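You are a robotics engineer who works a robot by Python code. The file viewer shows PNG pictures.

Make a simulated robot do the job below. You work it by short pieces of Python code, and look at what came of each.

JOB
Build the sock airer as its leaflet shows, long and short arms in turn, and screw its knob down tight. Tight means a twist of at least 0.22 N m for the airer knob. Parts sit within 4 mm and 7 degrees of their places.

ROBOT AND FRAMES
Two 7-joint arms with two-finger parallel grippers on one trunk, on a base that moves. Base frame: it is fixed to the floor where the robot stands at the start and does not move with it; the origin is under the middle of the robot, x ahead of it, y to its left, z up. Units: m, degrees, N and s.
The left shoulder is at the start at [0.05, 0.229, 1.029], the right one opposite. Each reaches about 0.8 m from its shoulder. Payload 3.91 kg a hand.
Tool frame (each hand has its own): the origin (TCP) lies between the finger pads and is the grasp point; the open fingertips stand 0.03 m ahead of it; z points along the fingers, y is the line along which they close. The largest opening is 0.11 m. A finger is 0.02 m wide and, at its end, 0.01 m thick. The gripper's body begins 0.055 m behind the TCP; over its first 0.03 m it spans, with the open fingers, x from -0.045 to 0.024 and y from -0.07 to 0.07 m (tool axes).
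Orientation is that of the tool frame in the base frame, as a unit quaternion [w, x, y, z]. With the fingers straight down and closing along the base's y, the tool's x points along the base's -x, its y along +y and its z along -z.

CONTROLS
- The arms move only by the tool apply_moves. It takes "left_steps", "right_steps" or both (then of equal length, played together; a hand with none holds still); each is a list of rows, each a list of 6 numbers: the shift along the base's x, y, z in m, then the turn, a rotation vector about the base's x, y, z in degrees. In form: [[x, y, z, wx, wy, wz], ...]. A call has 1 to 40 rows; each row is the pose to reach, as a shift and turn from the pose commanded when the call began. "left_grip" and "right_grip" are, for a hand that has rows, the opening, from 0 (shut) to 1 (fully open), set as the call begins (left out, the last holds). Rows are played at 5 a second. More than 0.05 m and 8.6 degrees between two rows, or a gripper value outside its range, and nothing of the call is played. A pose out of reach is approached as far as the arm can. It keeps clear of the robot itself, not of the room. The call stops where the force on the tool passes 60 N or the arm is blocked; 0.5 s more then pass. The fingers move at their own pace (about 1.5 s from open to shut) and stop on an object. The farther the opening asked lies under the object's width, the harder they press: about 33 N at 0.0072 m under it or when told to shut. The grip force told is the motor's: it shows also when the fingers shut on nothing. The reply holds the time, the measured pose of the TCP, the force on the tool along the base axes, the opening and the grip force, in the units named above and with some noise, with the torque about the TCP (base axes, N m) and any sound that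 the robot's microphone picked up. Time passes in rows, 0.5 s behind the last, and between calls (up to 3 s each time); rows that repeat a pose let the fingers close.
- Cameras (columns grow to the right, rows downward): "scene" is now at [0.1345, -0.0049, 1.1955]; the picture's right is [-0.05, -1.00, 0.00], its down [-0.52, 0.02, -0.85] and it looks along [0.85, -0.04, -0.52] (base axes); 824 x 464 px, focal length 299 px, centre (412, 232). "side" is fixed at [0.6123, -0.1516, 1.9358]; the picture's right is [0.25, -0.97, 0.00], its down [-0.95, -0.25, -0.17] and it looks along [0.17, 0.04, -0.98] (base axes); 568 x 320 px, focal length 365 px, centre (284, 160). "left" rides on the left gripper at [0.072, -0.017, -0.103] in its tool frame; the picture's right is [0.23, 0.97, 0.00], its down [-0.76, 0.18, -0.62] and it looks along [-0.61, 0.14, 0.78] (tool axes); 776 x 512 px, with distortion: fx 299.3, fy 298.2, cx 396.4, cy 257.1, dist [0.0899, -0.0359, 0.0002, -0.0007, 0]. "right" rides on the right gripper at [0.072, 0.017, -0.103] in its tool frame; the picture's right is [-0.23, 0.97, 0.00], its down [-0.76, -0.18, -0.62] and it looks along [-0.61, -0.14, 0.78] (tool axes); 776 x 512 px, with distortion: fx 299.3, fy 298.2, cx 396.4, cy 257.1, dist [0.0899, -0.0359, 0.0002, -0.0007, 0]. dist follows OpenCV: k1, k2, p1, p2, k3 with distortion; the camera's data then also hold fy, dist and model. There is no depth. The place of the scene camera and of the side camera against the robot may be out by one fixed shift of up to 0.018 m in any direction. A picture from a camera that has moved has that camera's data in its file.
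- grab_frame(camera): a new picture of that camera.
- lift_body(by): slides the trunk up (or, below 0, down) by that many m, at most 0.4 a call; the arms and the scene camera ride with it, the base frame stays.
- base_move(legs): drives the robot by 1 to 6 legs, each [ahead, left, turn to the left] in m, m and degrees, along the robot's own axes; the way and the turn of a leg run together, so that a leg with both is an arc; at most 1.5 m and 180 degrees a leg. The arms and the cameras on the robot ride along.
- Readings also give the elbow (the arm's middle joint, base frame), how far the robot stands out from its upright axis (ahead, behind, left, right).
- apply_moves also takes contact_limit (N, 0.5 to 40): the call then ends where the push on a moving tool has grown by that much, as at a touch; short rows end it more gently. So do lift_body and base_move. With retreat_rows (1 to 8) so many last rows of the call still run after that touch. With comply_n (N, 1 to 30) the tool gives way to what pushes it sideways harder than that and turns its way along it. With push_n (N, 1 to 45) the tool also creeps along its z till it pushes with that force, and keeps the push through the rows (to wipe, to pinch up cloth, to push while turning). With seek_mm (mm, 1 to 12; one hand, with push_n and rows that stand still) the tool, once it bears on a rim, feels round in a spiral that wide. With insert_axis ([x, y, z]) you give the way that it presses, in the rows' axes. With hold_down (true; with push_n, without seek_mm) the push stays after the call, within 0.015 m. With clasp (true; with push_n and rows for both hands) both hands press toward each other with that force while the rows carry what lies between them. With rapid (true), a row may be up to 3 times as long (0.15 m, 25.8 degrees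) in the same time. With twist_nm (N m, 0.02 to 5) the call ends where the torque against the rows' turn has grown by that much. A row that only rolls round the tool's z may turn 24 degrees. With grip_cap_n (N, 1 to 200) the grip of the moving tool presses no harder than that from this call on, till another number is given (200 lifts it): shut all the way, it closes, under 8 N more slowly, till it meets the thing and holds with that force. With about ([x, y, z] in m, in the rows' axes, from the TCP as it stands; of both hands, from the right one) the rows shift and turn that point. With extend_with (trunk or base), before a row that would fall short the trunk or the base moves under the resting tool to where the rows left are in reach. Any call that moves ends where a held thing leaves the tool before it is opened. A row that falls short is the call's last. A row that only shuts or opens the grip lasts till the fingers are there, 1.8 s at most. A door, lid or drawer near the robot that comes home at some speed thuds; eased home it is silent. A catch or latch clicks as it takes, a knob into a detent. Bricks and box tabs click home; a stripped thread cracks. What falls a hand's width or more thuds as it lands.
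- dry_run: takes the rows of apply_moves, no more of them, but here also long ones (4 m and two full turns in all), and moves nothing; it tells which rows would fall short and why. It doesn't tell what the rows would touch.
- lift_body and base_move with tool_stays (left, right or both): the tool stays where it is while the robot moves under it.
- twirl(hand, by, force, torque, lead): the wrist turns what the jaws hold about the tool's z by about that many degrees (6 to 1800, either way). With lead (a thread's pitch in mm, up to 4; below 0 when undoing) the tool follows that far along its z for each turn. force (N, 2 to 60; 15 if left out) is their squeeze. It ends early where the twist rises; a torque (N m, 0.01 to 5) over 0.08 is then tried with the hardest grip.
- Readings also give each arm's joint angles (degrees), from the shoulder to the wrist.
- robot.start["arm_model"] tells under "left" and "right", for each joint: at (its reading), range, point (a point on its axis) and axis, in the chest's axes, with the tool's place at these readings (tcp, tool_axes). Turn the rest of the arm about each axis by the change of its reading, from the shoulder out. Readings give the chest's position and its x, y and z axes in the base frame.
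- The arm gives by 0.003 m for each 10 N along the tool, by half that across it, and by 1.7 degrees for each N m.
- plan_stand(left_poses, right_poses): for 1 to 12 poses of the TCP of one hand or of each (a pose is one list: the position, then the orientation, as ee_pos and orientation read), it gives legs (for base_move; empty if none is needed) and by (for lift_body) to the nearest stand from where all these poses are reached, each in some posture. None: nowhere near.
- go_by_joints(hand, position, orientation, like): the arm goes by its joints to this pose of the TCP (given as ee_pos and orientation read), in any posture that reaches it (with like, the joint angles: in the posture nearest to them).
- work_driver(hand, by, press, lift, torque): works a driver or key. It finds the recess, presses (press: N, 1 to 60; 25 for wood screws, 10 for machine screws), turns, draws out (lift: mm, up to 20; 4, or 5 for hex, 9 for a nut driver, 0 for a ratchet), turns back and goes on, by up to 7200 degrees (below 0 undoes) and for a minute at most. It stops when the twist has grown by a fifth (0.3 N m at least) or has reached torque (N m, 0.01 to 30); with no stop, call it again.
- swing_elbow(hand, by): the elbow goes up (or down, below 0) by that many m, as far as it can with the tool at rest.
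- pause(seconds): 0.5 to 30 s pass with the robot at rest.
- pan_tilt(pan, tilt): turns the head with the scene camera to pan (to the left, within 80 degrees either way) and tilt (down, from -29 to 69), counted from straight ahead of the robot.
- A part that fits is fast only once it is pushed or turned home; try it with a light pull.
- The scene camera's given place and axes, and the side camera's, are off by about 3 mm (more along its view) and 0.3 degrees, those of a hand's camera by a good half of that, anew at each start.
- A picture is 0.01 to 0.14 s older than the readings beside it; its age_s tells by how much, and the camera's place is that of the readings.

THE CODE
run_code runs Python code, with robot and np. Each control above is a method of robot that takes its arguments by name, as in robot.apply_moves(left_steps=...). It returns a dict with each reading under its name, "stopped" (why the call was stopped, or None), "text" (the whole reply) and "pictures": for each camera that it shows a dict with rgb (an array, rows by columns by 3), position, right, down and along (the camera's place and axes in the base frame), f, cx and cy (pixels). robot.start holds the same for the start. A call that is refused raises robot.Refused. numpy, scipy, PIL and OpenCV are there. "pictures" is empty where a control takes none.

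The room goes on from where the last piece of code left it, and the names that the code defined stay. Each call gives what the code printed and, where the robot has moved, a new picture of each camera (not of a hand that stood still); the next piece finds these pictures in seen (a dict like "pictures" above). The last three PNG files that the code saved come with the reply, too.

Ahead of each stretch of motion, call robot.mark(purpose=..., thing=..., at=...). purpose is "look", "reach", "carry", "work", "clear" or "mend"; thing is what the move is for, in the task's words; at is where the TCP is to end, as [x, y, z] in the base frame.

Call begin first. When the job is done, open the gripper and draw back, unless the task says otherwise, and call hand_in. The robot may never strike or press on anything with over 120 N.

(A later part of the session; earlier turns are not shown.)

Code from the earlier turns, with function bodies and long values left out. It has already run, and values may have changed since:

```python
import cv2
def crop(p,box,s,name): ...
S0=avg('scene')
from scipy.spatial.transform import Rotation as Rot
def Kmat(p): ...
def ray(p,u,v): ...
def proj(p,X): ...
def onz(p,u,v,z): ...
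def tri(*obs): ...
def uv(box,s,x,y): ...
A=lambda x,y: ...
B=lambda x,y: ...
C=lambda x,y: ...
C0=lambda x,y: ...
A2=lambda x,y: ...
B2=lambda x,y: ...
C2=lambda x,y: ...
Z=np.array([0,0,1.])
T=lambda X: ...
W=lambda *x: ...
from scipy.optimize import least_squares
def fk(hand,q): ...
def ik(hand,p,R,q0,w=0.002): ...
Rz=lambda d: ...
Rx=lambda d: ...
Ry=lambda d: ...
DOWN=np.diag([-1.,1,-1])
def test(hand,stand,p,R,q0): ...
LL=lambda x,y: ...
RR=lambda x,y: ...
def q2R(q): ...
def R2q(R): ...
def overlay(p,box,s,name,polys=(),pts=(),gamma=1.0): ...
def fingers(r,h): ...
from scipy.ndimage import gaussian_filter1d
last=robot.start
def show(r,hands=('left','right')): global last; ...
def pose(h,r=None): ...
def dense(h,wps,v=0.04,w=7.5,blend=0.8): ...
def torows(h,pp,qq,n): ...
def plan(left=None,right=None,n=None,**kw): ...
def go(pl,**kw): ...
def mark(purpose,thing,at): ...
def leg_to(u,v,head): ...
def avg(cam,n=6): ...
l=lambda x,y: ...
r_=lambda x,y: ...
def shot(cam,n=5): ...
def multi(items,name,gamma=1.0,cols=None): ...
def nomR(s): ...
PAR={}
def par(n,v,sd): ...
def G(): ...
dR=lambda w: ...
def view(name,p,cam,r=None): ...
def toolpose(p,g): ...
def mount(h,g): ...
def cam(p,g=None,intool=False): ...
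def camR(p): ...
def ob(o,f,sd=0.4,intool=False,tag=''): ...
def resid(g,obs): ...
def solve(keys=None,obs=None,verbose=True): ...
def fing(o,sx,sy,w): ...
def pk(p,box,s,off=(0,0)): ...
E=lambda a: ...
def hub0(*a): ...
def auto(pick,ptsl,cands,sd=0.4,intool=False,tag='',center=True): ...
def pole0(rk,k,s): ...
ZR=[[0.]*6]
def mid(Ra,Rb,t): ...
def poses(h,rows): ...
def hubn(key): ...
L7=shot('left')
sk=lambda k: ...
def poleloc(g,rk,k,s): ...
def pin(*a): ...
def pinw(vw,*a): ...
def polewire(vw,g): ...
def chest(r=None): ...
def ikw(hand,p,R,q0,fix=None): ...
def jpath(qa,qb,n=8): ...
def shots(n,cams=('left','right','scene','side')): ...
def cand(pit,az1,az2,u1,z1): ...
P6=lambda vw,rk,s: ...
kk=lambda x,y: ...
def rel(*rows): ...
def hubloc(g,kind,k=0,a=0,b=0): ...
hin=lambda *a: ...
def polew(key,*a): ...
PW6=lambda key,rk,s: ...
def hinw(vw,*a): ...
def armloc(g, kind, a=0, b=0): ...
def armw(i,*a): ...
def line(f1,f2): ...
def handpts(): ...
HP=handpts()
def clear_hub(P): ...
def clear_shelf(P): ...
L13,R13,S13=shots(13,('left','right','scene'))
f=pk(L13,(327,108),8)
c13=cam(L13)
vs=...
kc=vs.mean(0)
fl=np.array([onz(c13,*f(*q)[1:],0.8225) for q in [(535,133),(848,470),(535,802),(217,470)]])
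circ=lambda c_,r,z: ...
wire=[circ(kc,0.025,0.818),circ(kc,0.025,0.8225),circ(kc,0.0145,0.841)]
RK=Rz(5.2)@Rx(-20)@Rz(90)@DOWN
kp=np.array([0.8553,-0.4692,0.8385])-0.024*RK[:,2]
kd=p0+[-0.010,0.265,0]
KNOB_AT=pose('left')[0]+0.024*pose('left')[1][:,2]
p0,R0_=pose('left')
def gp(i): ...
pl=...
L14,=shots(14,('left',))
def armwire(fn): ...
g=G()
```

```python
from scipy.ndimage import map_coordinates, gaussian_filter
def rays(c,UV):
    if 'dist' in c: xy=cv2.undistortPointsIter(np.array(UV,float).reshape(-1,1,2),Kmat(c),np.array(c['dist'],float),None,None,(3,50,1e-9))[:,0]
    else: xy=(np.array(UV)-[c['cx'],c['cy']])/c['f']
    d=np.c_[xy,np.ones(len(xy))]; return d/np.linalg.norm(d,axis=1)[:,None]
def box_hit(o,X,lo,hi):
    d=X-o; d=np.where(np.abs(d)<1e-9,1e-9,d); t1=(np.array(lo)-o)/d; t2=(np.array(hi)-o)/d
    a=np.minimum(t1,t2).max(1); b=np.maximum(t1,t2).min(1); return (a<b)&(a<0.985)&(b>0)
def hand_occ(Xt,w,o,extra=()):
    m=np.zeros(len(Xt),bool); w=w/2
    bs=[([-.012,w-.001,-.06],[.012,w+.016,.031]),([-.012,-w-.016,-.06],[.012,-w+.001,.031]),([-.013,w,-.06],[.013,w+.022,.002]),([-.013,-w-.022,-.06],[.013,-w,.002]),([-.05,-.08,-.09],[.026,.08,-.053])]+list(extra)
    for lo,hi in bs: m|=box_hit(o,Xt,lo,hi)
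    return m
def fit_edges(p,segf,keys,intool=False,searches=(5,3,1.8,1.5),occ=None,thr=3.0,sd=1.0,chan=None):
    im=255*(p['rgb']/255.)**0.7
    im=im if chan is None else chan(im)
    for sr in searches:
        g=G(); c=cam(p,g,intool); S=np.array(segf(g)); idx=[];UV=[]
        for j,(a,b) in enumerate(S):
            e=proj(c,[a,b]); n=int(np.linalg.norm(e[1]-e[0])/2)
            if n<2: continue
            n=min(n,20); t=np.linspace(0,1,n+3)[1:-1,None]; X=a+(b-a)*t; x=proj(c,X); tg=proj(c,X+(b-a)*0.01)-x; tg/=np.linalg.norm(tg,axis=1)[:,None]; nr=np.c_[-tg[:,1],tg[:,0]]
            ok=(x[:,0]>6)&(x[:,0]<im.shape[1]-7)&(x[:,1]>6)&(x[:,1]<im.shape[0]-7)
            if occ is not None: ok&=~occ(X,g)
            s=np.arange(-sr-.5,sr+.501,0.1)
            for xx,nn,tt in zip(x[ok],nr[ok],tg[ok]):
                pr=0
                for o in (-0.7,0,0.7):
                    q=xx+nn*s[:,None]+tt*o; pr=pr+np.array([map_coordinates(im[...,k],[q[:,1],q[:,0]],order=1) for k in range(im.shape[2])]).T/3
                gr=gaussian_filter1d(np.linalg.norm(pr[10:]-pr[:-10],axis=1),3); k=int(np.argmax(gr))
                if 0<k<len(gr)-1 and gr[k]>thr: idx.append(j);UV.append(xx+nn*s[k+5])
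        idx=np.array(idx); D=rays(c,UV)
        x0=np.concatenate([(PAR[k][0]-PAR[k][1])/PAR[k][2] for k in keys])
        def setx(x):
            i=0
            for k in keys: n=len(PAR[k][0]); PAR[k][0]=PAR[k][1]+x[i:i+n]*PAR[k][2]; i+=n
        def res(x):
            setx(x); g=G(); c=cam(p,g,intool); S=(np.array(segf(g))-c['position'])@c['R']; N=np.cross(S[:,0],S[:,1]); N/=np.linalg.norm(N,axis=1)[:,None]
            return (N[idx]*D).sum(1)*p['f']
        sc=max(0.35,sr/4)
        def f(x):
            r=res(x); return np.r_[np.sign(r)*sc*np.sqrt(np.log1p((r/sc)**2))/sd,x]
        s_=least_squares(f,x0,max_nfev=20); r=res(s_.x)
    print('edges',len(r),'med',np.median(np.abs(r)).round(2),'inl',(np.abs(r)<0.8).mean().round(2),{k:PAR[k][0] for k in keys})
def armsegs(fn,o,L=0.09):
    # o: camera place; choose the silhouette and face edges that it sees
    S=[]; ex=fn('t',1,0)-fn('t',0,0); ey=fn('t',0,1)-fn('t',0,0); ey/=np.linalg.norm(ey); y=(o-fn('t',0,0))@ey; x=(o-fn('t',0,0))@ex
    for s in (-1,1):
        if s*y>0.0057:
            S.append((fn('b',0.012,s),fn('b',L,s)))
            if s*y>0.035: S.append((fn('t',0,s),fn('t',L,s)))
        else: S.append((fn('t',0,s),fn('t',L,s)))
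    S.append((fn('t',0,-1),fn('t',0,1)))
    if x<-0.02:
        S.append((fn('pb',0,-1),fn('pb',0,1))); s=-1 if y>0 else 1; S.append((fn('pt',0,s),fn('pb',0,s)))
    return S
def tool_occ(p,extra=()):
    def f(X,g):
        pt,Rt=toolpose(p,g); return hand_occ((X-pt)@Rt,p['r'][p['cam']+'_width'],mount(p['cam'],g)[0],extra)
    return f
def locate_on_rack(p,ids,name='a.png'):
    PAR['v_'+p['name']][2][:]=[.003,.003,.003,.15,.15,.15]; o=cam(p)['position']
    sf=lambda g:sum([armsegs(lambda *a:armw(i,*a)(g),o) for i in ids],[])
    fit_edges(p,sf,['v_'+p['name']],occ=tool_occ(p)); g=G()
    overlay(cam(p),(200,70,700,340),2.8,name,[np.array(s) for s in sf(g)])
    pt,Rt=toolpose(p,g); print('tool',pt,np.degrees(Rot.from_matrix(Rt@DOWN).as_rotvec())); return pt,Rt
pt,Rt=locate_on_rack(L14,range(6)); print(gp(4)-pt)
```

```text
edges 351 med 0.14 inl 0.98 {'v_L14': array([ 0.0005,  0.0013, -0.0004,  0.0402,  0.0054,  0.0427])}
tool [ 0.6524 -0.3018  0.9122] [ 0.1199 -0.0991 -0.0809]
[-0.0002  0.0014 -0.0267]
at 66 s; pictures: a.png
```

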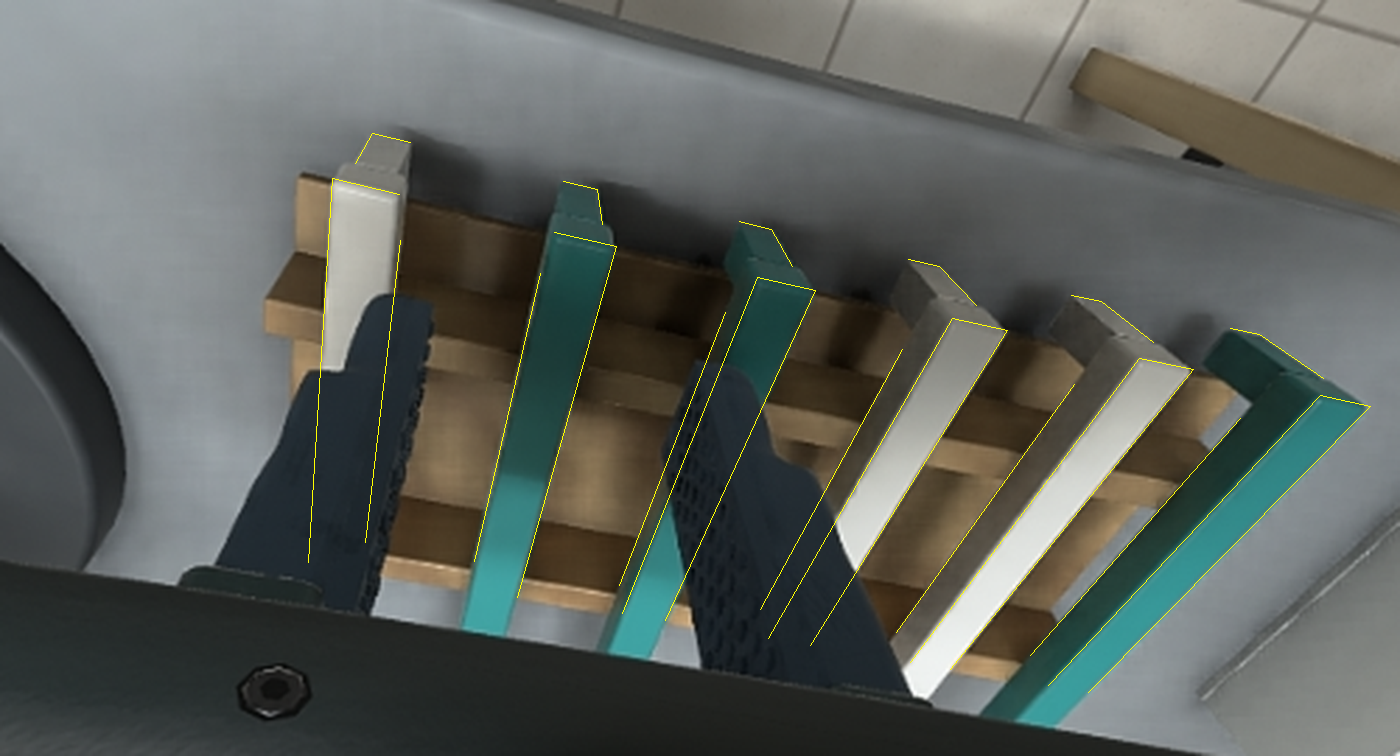

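```python
HUB=np.array([0.7382,-0.479,1.102]); HANG=1.0
INST={}  # yaw:length
def seg_dist(P,a,b):
    t=np.clip((P-a)@(b-a)/((b-a)@(b-a)),0,1); return np.linalg.norm(P-a-t[:,None]*(b-a),axis=1)
def clearance(pl,held=None,flip=False,skip_end=0,skip_start=0):
    P0=[HP,np.array([[x,y,z] for x in(-.01,.01) for y in(-.02,.02) for z in(-.03,0,.03)])]
    sg=-1 if flip else 1
    if held: P0.append(np.array([[sg*(0.0185-x),y,z] for x in np.linspace(0,held,16) for y in(-.006,.006) for z in (0.013,0.033)]+[[sg*0.014,0,0.055]]))
    P0=np.vstack(P0); pr,Rr=pose('right'); RPt=pr+HP@Rr.T; out=[]
    ps=poses('left',pl['left_steps'])
    for p,R in ps[skip_start:len(ps)-skip_end]:
        P=p+P0@R.T; r=np.linalg.norm(P[:,:2]-HUB[:2],axis=1)
        d=[np.hypot(np.maximum(r-0.033,0),np.maximum(np.maximum(P[:,2]-1.102,1.07-P[:,2]),0)).min(),seg_dist(P,HUB-0.25*Z,HUB+0.018*Z).min()-0.01]
        d.append(min([seg_dist(P,HUB+0.008*Z+0.015*E(a),HUB+0.008*Z+(0.015+L)*E(a)).min()-0.01 for a,L in INST.items()]+[1]))
        d.append(np.linalg.norm(P[:,None]-RPt[None],axis=2).min()); d.append(clear_shelf(P)); d.append(P[:,0].min()-0.47); out.append(d)
    out=np.array(out); print('rows',len(ps),'clear hub,pole,arms,right,shelf,chest',out.min(0).round(3),'at',out.argmin(0)+skip_start); return out.min()
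def grip_arm(i,pt,Rt,flip=False,open_=0.24):
    p0,R0_=pose('left'); tgt=gp(i); tgt[2]=0.8847; Rw=Rz(180 if flip else 0)@DOWN
    mark('reach','long arm' if i in(0,3,4) else 'short arm',tgt)
    go(plan(left=[(p0+tgt-pt,Rw@Rt.T@R0_,0.008)],blend=0.5),left_grip=open_)
    go(dict(left_steps=ZR),left_grip=0)
    assert 0.008<last['left_width']<0.014
def hover(yaw,dz=0.009): return HUB+0.033*E(yaw)+(0.0552+dz)*Z
grip_arm(4,pt,Rt)
p0,R0_=pose('left'); ya=-29; Rw=Rz(ya)@DOWN
pl=plan(left=[(p0+[0,0,0.03],R0_,0.012),([0.70,-0.36,1.18],Rz(-10)@DOWN),(hover(ya,0.045)+[-0.01,0.015,0],Rw,0.03),(hover(ya),Rw,0.014)])
cl=clearance(pl,0.154); d=robot.dry_run(**pl); print(d['text'])
if cl>0.003 and 'every row' in d['text']:
    mark('carry','long arm',hover(ya,-0.0225)); go(pl)
    L15,S15=shots(15,('left','scene')); multi([(L15,(300,60,520,260),5)],'a.png',0.8); multi([(S15,(335,125,425,210),10)],'b.png',0.8)
```

```text
t 67.5 stopped: None
  left T [ 0.6514 -0.3012  0.8863] x [-1.     0.002 -0.001] z [ 0.001 -0.008 -1.   ] F [ 0.1 -0.4  0.1] M [0.   0.   0.01] w 0.0261 0.1 q [78.0, 59.2, -107.2, 119.5, -109.8, 69.3, -115.0]
  right T [ 0.7181 -0.488   0.9411] x [0.001 0.002 1.   ] z [ 0.861  0.508 -0.002] F [-0.3  0.3 -0.5] M [ 0.04  0.05 -0.02] w 0.0242 32.4 q [3.0, 13.1, -51.7, 105.3, -63.6, -23.4, -107.3]
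   left joints allow a turn about the tool's z of : [60.0, -290.0]
t 68.3 stopped: None
  left T [ 0.6513 -0.3011  0.8862] x [-1.     0.002 -0.001] z [ 0.001 -0.008 -1.   ] F [-0.6 -0.7  0.6] M [-0.01  0.    0.  ] w 0.011 32.8 q [77.9, 59.2, -107.2, 119.5, -109.8, 69.3, -115.0]
  right T [ 0.7181 -0.488   0.9411] x [0.001 0.002 1.   ] z [ 0.861  0.508 -0.002] F [ 0.6  1.3 -0.6] M [ 0.08  0.03 -0.01] w 0.0242 33.0 q [3.0, 13.1, -51.7, 105.3, -63.6, -23.4, -107.3]
   left_mean force : [-0.06, -0.07, 0.05]
   right_mean force : [-0.41, 0.99, -0.35]
   left joints allow a turn about the tool's z of : [60.0, -290.0]
rows 20 clear hub,pole,arms,right,shelf,chest [0.009 0.005 1.    0.065 0.064 0.071] at [19 16  0  3 19  0]
every row is in reach
t 72.5 stopped: None
  left T [ 0.7669 -0.4933  1.167 ] x [-0.875  0.485  0.003] z [ 0.     0.006 -1.   ] F [ 0.5 -0.4 -0.8] M [-0.02  0.   -0.01] w 0.011 32.9 q [105.2, 19.0, -87.8, 84.8, -76.4, 98.6, -141.5]
  right T [ 0.7181 -0.488   0.9411] x [0.001 0.002 1.   ] z [ 0.86   0.51  -0.002] F [-0.7  1.2  0. ] M [0.09 0.   0.01] w 0.0242 32.8 q [2.9, 13.0, -51.7, 105.3, -63.7, -23.3, -107.3]
   left joints allow a turn about the tool's z of : [30.0, -340.0]
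left cam in tool [ 0.0725 -0.018  -0.1023] [[0.2285, 0.9735, 0.001], [-0.761, 0.1793, -0.6235], [-0.6072, 0.1417, 0.7818]]
at 73 s; pictures: scene, right, left, side, a.png, b.png
```

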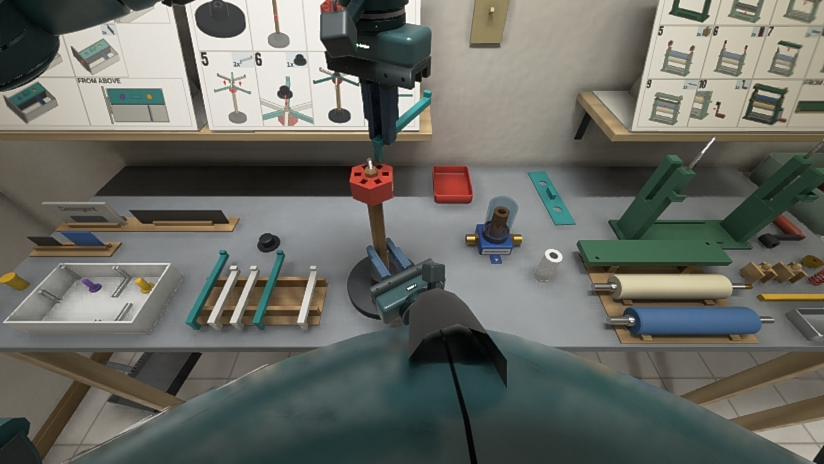

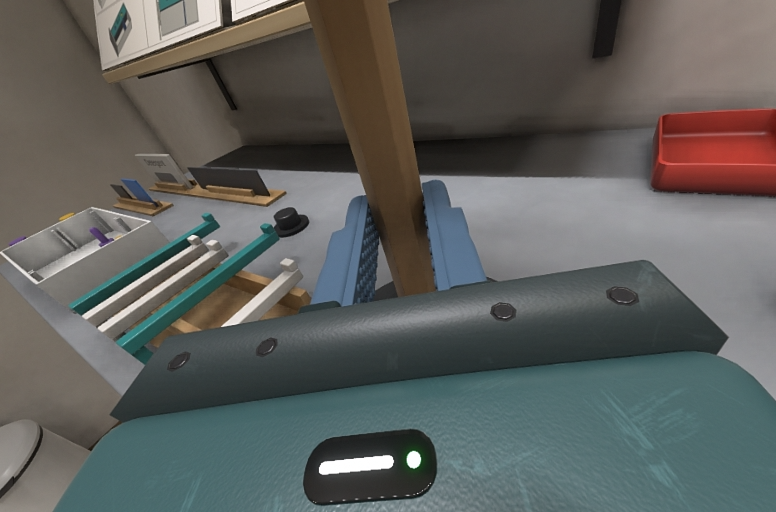

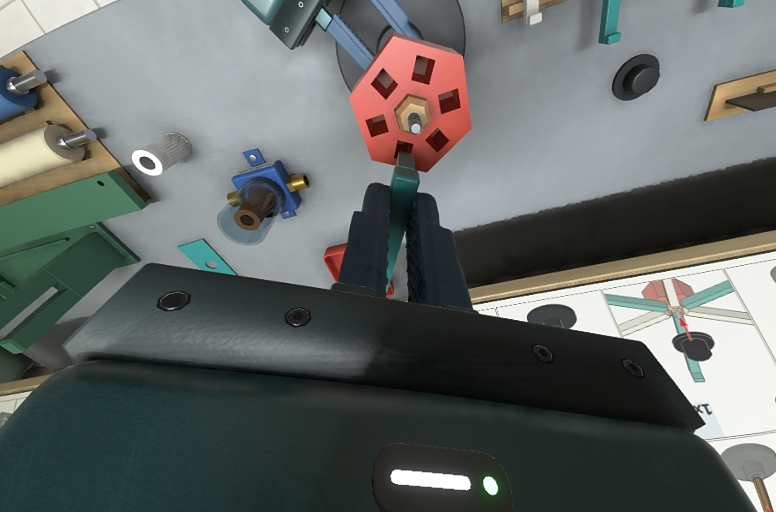

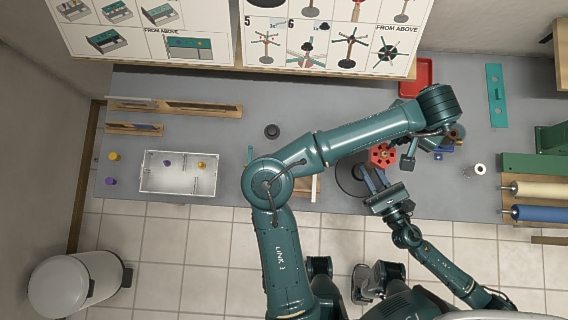

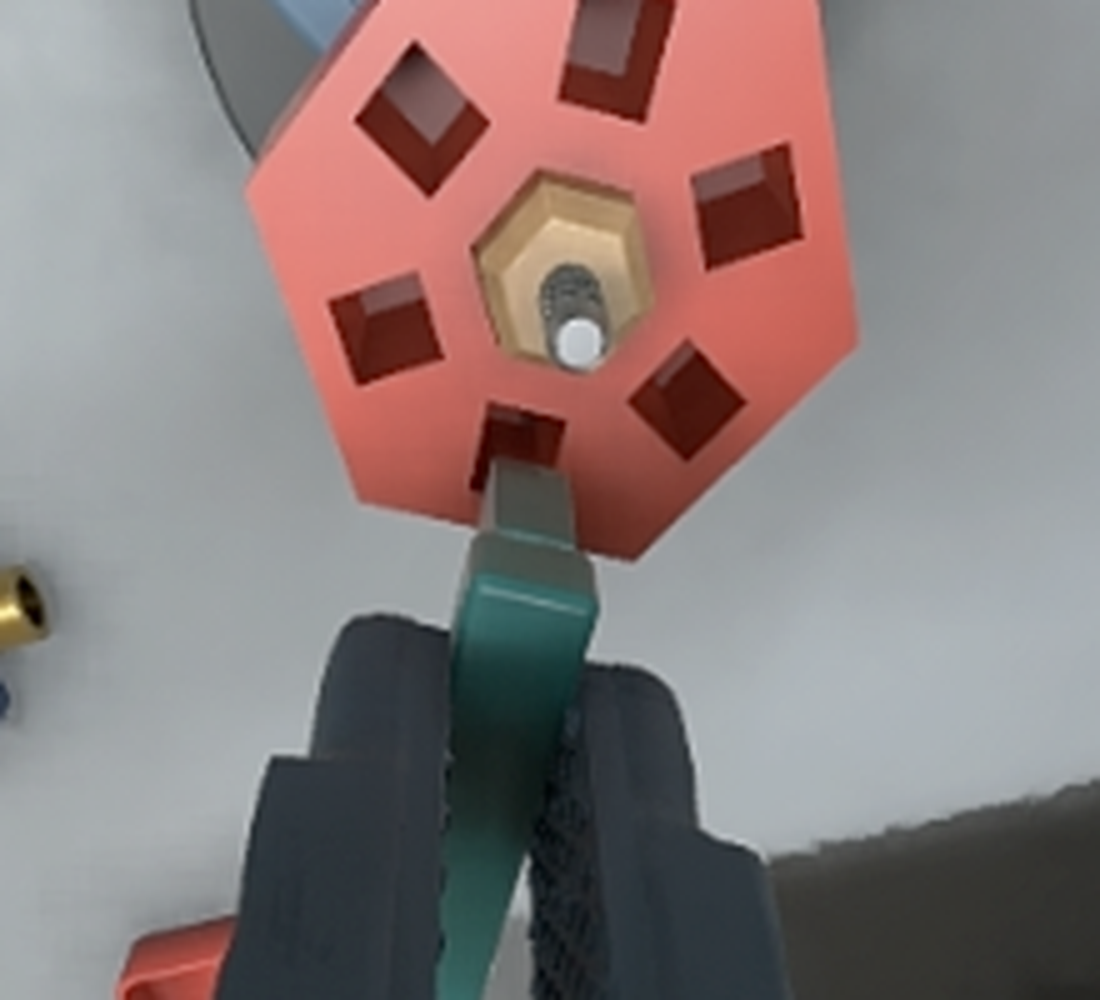

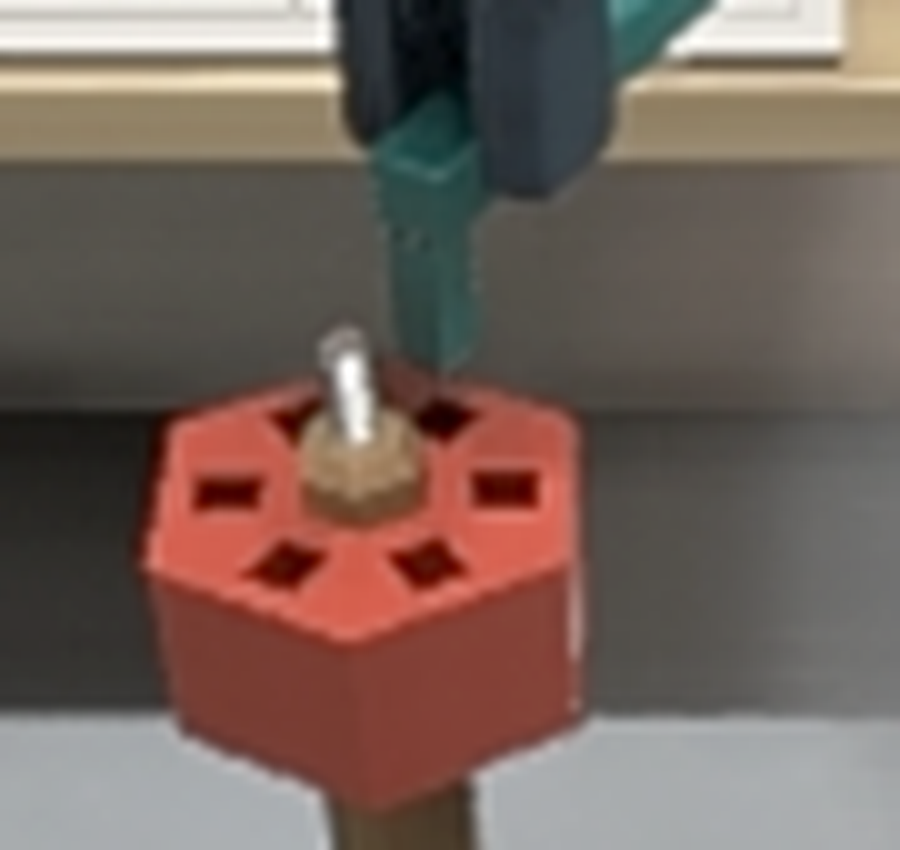

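```python
def hubw(*a): return lambda g:g['hw'][:3]+dR(g['hw'][3:])@hubloc(g,*a)
def hubsegs(g,ks=range(6)):
    R=dR(g['hw'][3:]); F=lambda *a:g['hw'][:3]+R@hubloc(g,*a); S=[]
    for k in range(6): S.append((F('top',k),F('top',k+1)))
    for k in ks:
        cs=[(-1,-1),(-1,1),(1,1),(1,-1),(-1,-1)]
        for a,b in zip(cs,cs[1:]): S.append((F('hole',k,*a),F('hole',k,*b)))
    return S
kof=lambda yaw:int(round((yaw-31)/60))%6
def ainf(flip):
    R0=(Rz(180) if flip else np.eye(3))@DOWN
    return lambda g:(lambda *a:g['ain'][:3]+dR(g['ain'][3:])@R0@armloc(g,*a))
def air_occ(p,X,g):
    o=cam(p,g)['position']; m=box_hit(o-g['hw'][:3],X-g['hw'][:3],[-.009,-.009,0.001],[.009,.009,.009])|box_hit(o-g['hw'][:3],X-g['hw'][:3],[-.004,-.004,0.001],[.004,.004,.026])
    for a,L in INST.items():
        R=Rz(a); m|=box_hit((o-g['hw'][:3])@R,(X-g['hw'][:3])@R,[0.013,-.007,-0.004],[L+.016,.007,.0115])
    return m
def fit_hub(p,extra=()):
    par('hw',[*HUB,0,0.4,HANG],np.array([.004,.004,.0015,.3,.3,3])); ks=[k for k in range(6) if k not in [kof(a) for a in INST]]
    to=tool_occ(p,extra); red=lambda im:(im[...,0]-im[...,1])[...,None]*0.7+0*im[...,:1]
    both=lambda im:np.concatenate([im[...,:1],red(im)*2],2)
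    fit_edges(p,lambda g:hubsegs(g,ks),['hw'],occ=lambda X,g:to(X,g)|air_occ(p,X,g),searches=(7,4,2,1.5),chan=both,thr=6)
    return ks
def align(p,yaw,flip=False):
    ks=fit_hub(p,[([-.14,-.007,.021],[.021,.007,.035]),([.008,-.005,.03],[.020,.005,.056])])
    par('ain',[0.0185,0,0.0225,0,0,0],np.array([.002,.0003,.0006,.4,.5,.3])); af=ainf(False); o=mount('left',G())[0]
    sf=lambda g:armsegs(af(g),o,0.075)+[(af(g)('t',0.0005,1),af(g)('t',0.009,1)),(af(g)('b',0.0005,-1),af(g)('b',0.009,-1))]
    fit_edges(p,sf,['ain'],True,(3,2,1.5),occ=lambda X,g:hand_occ(X,0.0135,o),sd=0.6)
    g=G(); pt,Rt=toolpose(p,g); fn=af(g)
    peg=pt+Rt@fn('pb',0.5,0); hole=hubw('hole',kof(yaw),0,0)(g)
    Rarm=Rt@dR(g['ain'][3:])@DOWN; Rwant=dR(g['hw'][3:])@Rz(60*kof(yaw)+30)
    dw=np.degrees(Rot.from_matrix(Rwant@Rarm.T).as_rotvec())
    overlay(cam(p),(310,25,510,225),5.5,'a.png',[np.array(s) for s in hubsegs(g,ks)]+[pt+np.array(s)@Rt.T for s in sf(g)])
    print('hole-peg',hole-peg,'rot',dw); return hole-peg,dw,peg-pt
dd,dw,lev=align(L15,-29)
```

```text
edges 339 med 0.08 inl 1.0 {'hw': array([ 0.7369, -0.4774,  1.1007, -0.0311,  0.5282,  1.074 ])}
edges 60 med 0.3 inl 0.92 {'ain': array([ 0.0181, -0.0002,  0.0225, -0.35  ,  0.9524,  0.087 ])}
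hole-peg [-0.0007  0.0001 -0.0128] rot [-1.1266 -0.0951  0.0963]
at 73 s; pictures: a.png
```

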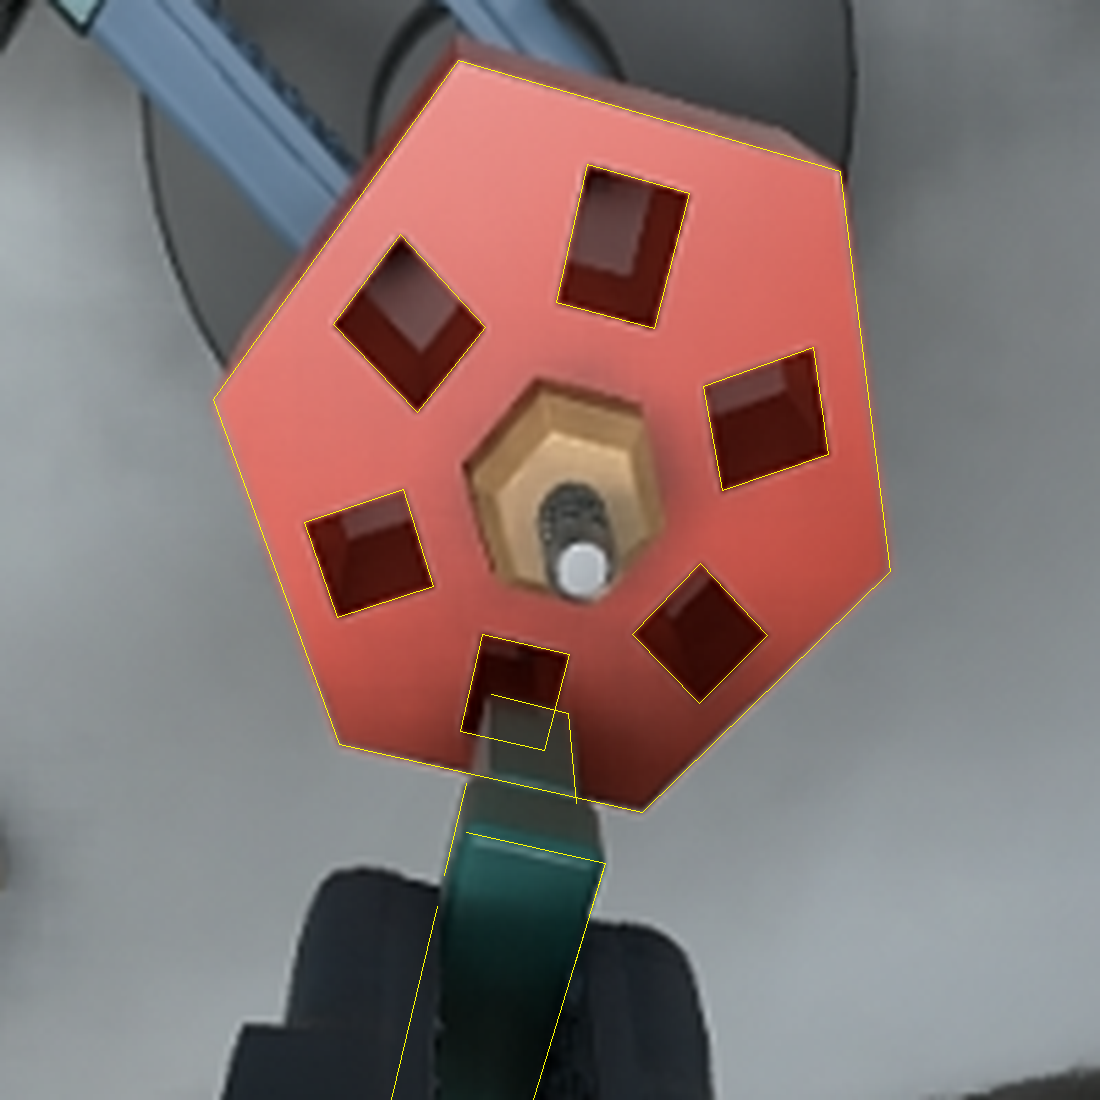

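```python
def insert(dd,rot=(0,0,0),lim=4):
    z0=pose('left')[0][2]; tot=-dd[2]+0.0204
    zs=[0.0015,0.004]+list(np.arange(0.007,tot+0.006,0.003))
    rows=rel(*[[dd[0]*min(1,(i+1)/2),dd[1]*min(1,(i+1)/2),-z,*(np.array(rot)*min(1,(i+1)/2))] for i,z in enumerate(zs)])
    go(dict(left_steps=rows),contact_limit=lim); print('went',z0-pose('left')[0][2],'of',tot)
insert(dd)
L16,S16=shots(16,('left','scene')); multi([(L16,(310,70,510,270),3.5),(S16,(335,130,425,220),7.7)],'a.png',0.8)
```

```text
t 75.6 stopped: stopped in row 13 (left hand): the force on the tool changed by as much as was asked; the commanded pose now lies on the row's line, as far along as the tool got
  left T [ 0.766  -0.4949  1.1375] x [-0.875  0.485  0.005] z [-0.002  0.007 -1.   ] F [0.4 0.3 1.3] M [-0.    0.05 -0.02] w 0.011 32.8 q [102.3, 19.6, -89.2, 87.1, -78.8, 95.8, -140.4]
  right T [ 0.7181 -0.4882  0.9411] x [ 0.002 -0.003  1.   ] z [ 0.862  0.507 -0.   ] F [-0.6  0.  -0.3] M [ 0.19  0.05 -0.01] w 0.0242 32.9 q [2.8, 13.0, -51.6, 105.3, -63.8, -23.2, -107.0]
   left joints allow a turn about the tool's z of : [30.0, -340.0]
   stopped in row 13 (left hand) : the force on the tool changed by as much as was asked; the commanded pose now lies on the row's line, as far along as the tool got
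went 0.02950000000000008 of 0.03323349641985221
left cam in tool [ 0.0727 -0.018  -0.1019] [[0.2283, 0.9736, -0.0013], [-0.7589, 0.1771, -0.6266], [-0.6098, 0.1441, 0.7793]]
at 76 s; pictures: scene, right, left, side, a.png
```

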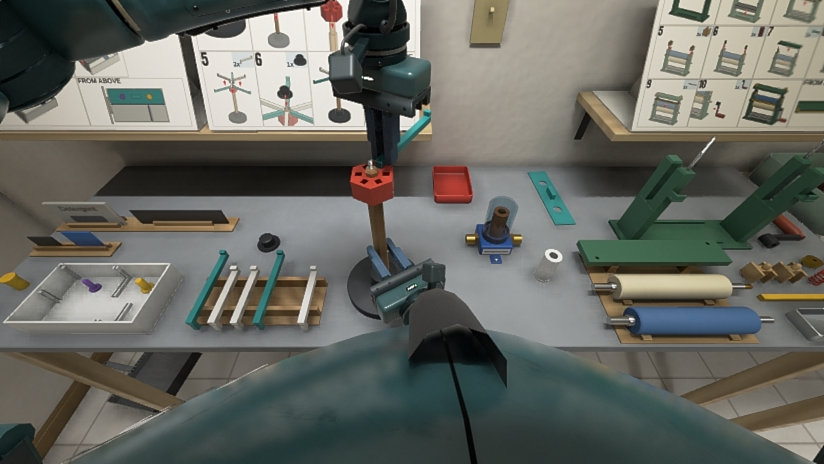

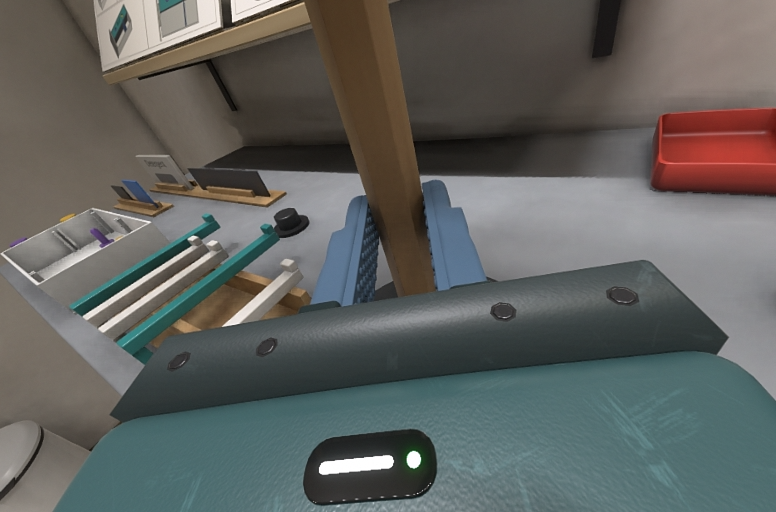

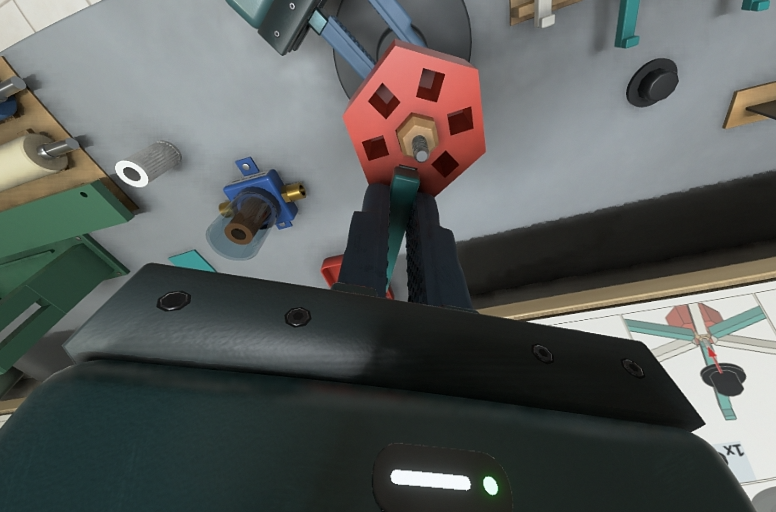

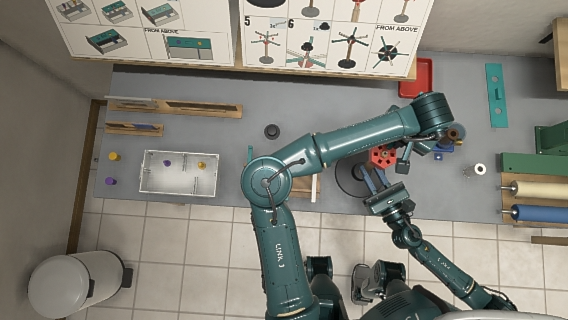

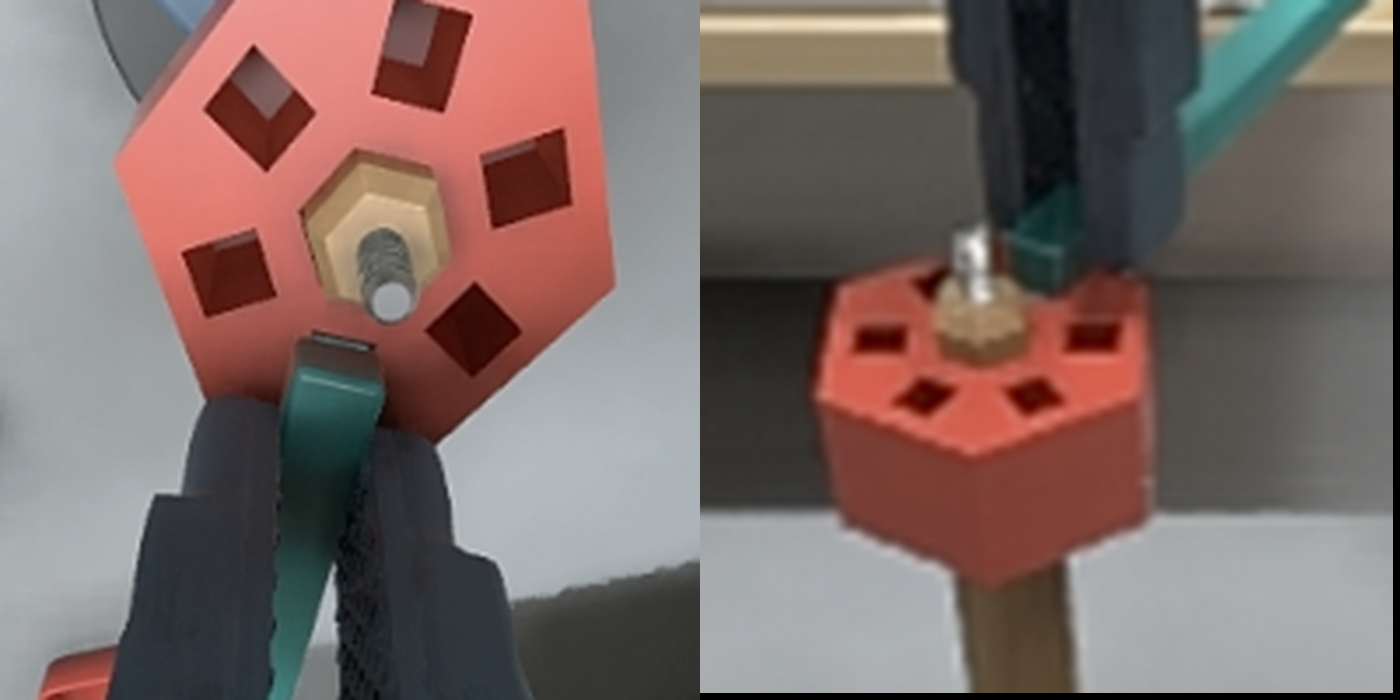

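```python
dd,dw,lev=align(L16,-29); g=G(); pt,Rt=toolpose(L16,g); fn=lambda *a:pt+Rt@ainf(False)(g)(*a)
PAR['v_S16'][2][:3]=0.003
fit_edges(S16,lambda g:[s for s in hubsegs(g,[1,2,3,4])][1:5]+hubsegs(g,[1,2,3,4])[6:],['v_S16'],searches=(2.5,1.5,1.2))
full=lambda fn,L:[np.array([fn(k,L,-1),fn(k,0,-1),fn(k,0,1),fn(k,L,1),fn(k,L,-1)]) for k in 'tb']
overlay(cam(S16),(340,100,445,210),10,'b.png',[np.array(s) for s in hubsegs(G())]+full(fn,0.154),gamma=0.7)
f=pk(L15,(310,25),5.5)
multi([(S16,(360,145,405,185),25)],'c.png',0.6)
```

```text
edges 330 med 0.08 inl 1.0 {'hw': array([ 0.7375, -0.4786,  1.1018, -0.0381,  0.5364,  0.7636])}
edges 42 med 0.21 inl 0.9 {'ain': array([ 0.0179, -0.0001,  0.0226, -0.1255, -0.073 ,  0.2989])}
hole-peg [-0.0001  0.0005  0.0179] rot [-0.5113  0.724   0.0039]
edges 84 med 0.19 inl 1.0 {'v_S16': array([ 0.0003, -0.0002, -0.0005, -0.0012,  0.0001, -0.0021])}
at 76 s; pictures: a.png, b.png, c.png
```

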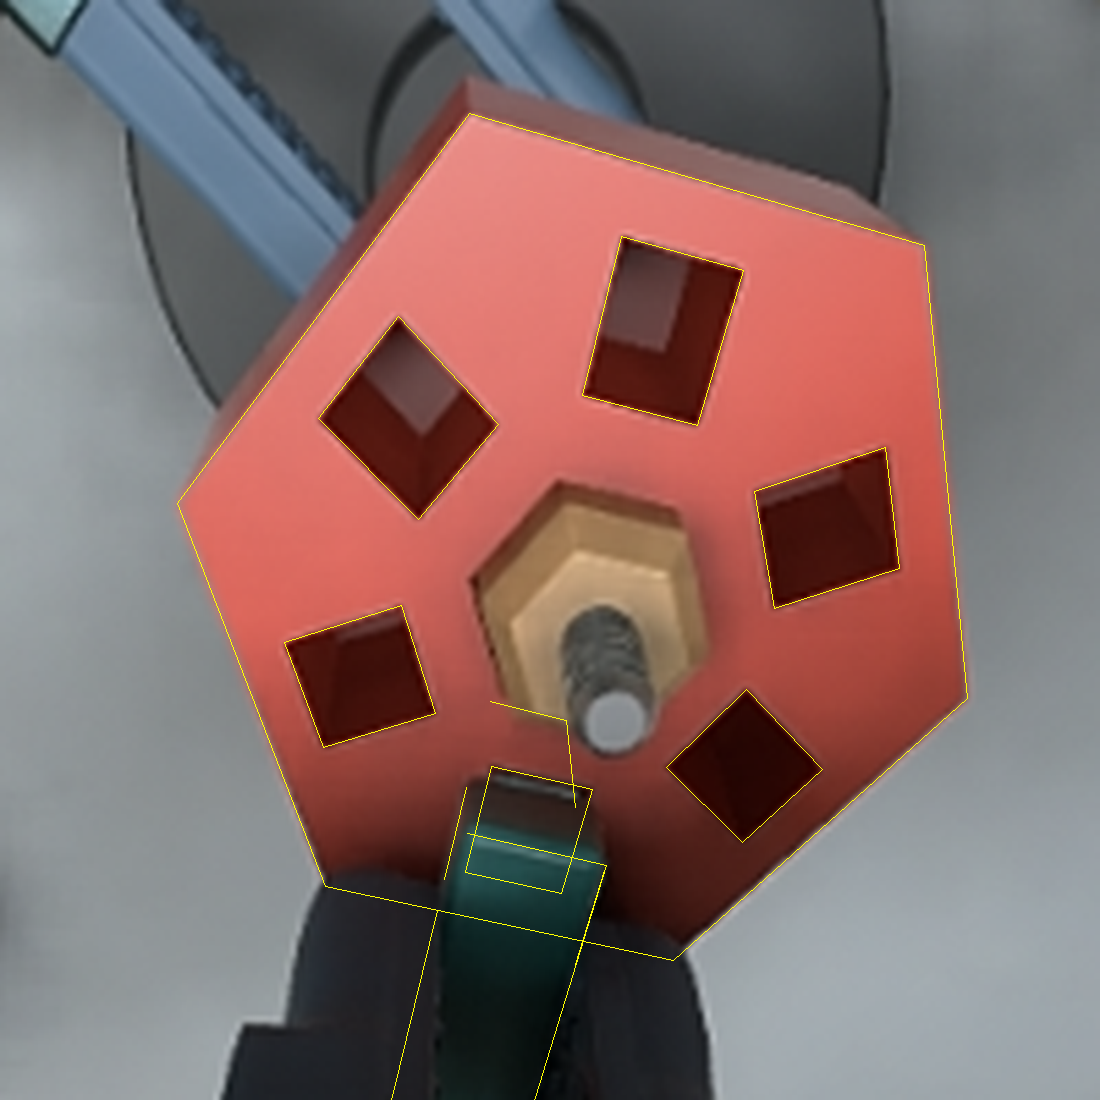

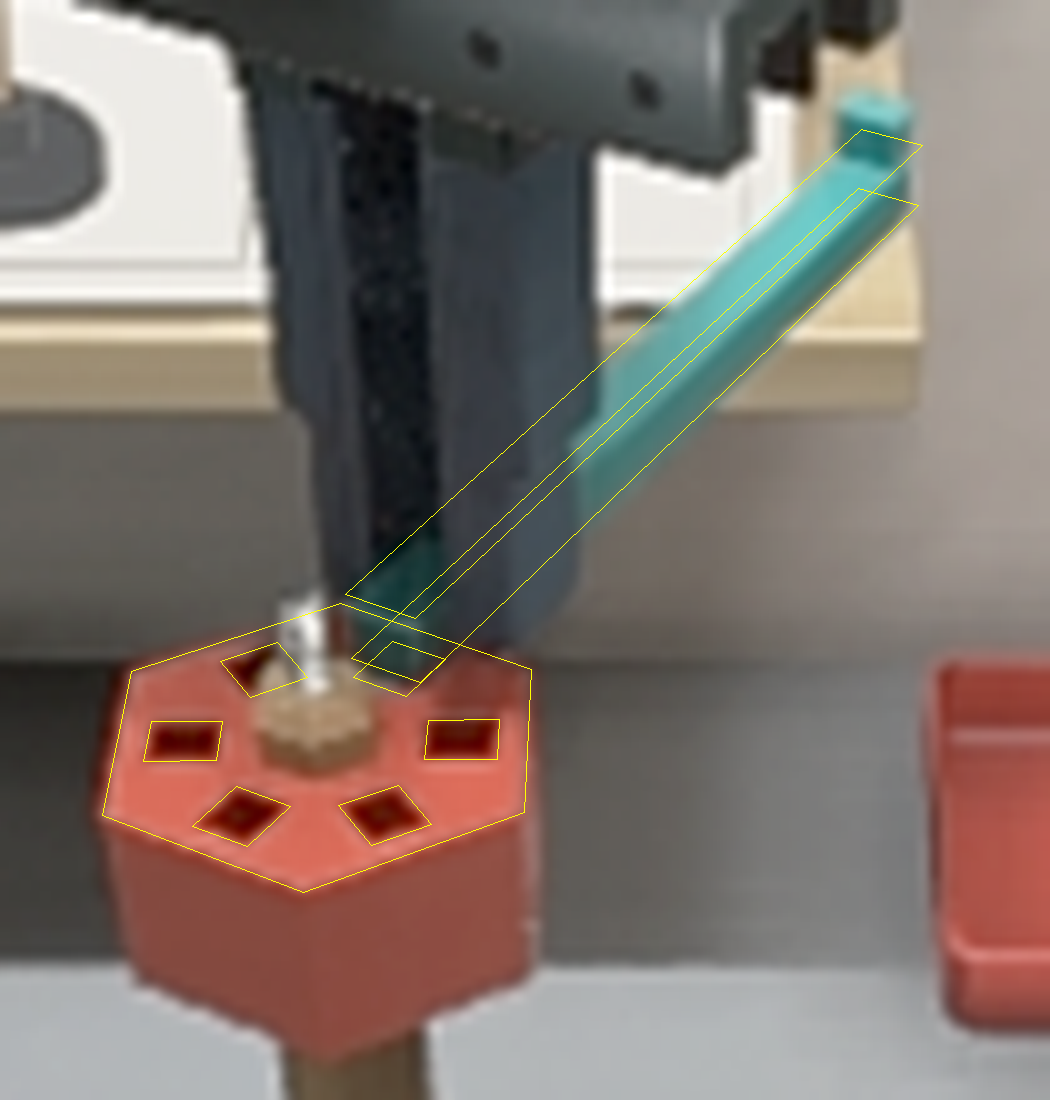

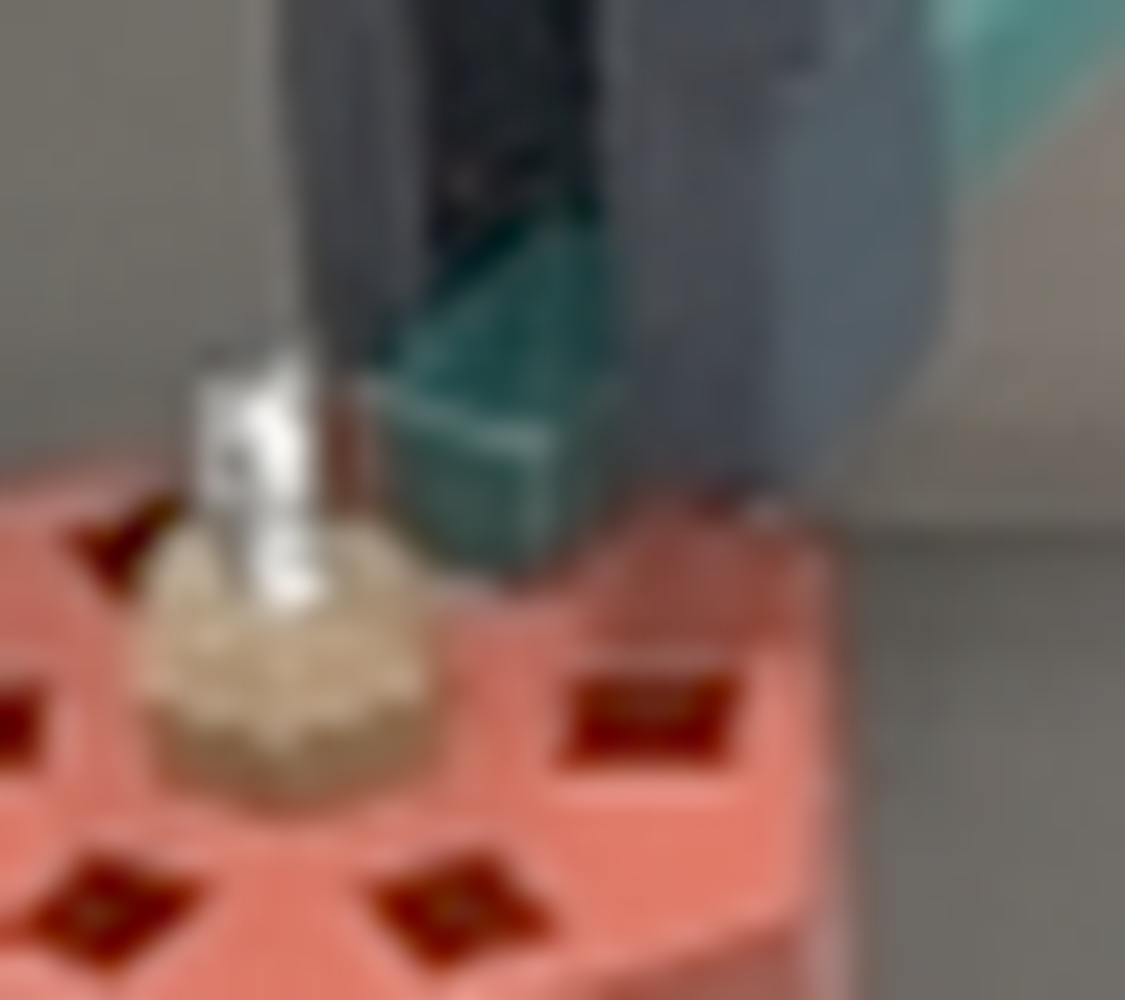

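```python
g=G(); c16=cam(L16)
for dep in (0.018,0.02,0.022,0.024): print(dep,((proj(c16,[hubw('hole',2,-1,-1)(g)-dep*Z,hubw('hole',3,-1,1)(g)-dep*Z,hubw('hole',1,1,-1)(g)-dep*Z])+.5-[310,25])*5.5).round(0).tolist())
mark('work','long arm',pose('left')[0]-[0,0,0.002])
go(dict(left_steps=ZR*6),push_n=12)
L17,S17=shots(17,('left','scene')); dd,dw,lev=align(L17,-29)
multi([(S16,(360,145,405,185),15),(S17,(360,145,405,185),15)],'c.png',0.6)
```

```text
0.018 [[674.0, 376.0], [422.0, 461.0], [858.0, 508.0]]
0.02 [[672.0, 371.0], [423.0, 456.0], [854.0, 501.0]]
0.022 [[669.0, 366.0], [423.0, 450.0], [849.0, 496.0]]
0.024 [[667.0, 361.0], [423.0, 445.0], [845.0, 490.0]]
t 76.9 stopped: None
  left T [ 0.7657 -0.4952  1.1372] x [-0.876  0.483  0.001] z [ 0.001  0.004 -1.   ] F [-1.   1.4 12.1] M [0.08 0.23 0.01] w 0.011 32.8 q [102.2, 19.6, -89.1, 87.1, -78.8, 95.7, -140.4]
  right T [ 0.7184 -0.4879  0.9408] x [-0.001 -0.003  1.   ] z [0.861 0.509 0.002] F [-0.  -1.3 -3.8] M [ 0.21  0.02 -0.03] w 0.0242 33.0 q [2.7, 12.9, -51.4, 105.1, -64.3, -23.1, -106.7]
   left_mean force : [0.21, 0.39, 10.15]
   right_mean force : [0.9, -0.28, -2.12]
   left joints allow a turn about the tool's z of : [30.0, -340.0]
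left cam in tool [ 0.0719 -0.018  -0.1019] [[0.2285, 0.9735, -0.0005], [-0.7625, 0.1787, -0.6218], [-0.6052, 0.1424, 0.7832]]
edges 330 med 0.08 inl 1.0 {'hw': array([ 0.7372, -0.4792,  1.1015,  0.0043,  0.5277,  0.833 ])}
edges 52 med 0.2 inl 0.77 {'ain': array([ 0.0173, -0.0001,  0.0225, -0.2089,  0.4964,  0.2574])}
hole-peg [-0.0003  0.0006  0.018 ] rot [-0.6569  0.2564 -0.1066]
at 77 s; pictures: scene, right, side, a.png, c.png
```

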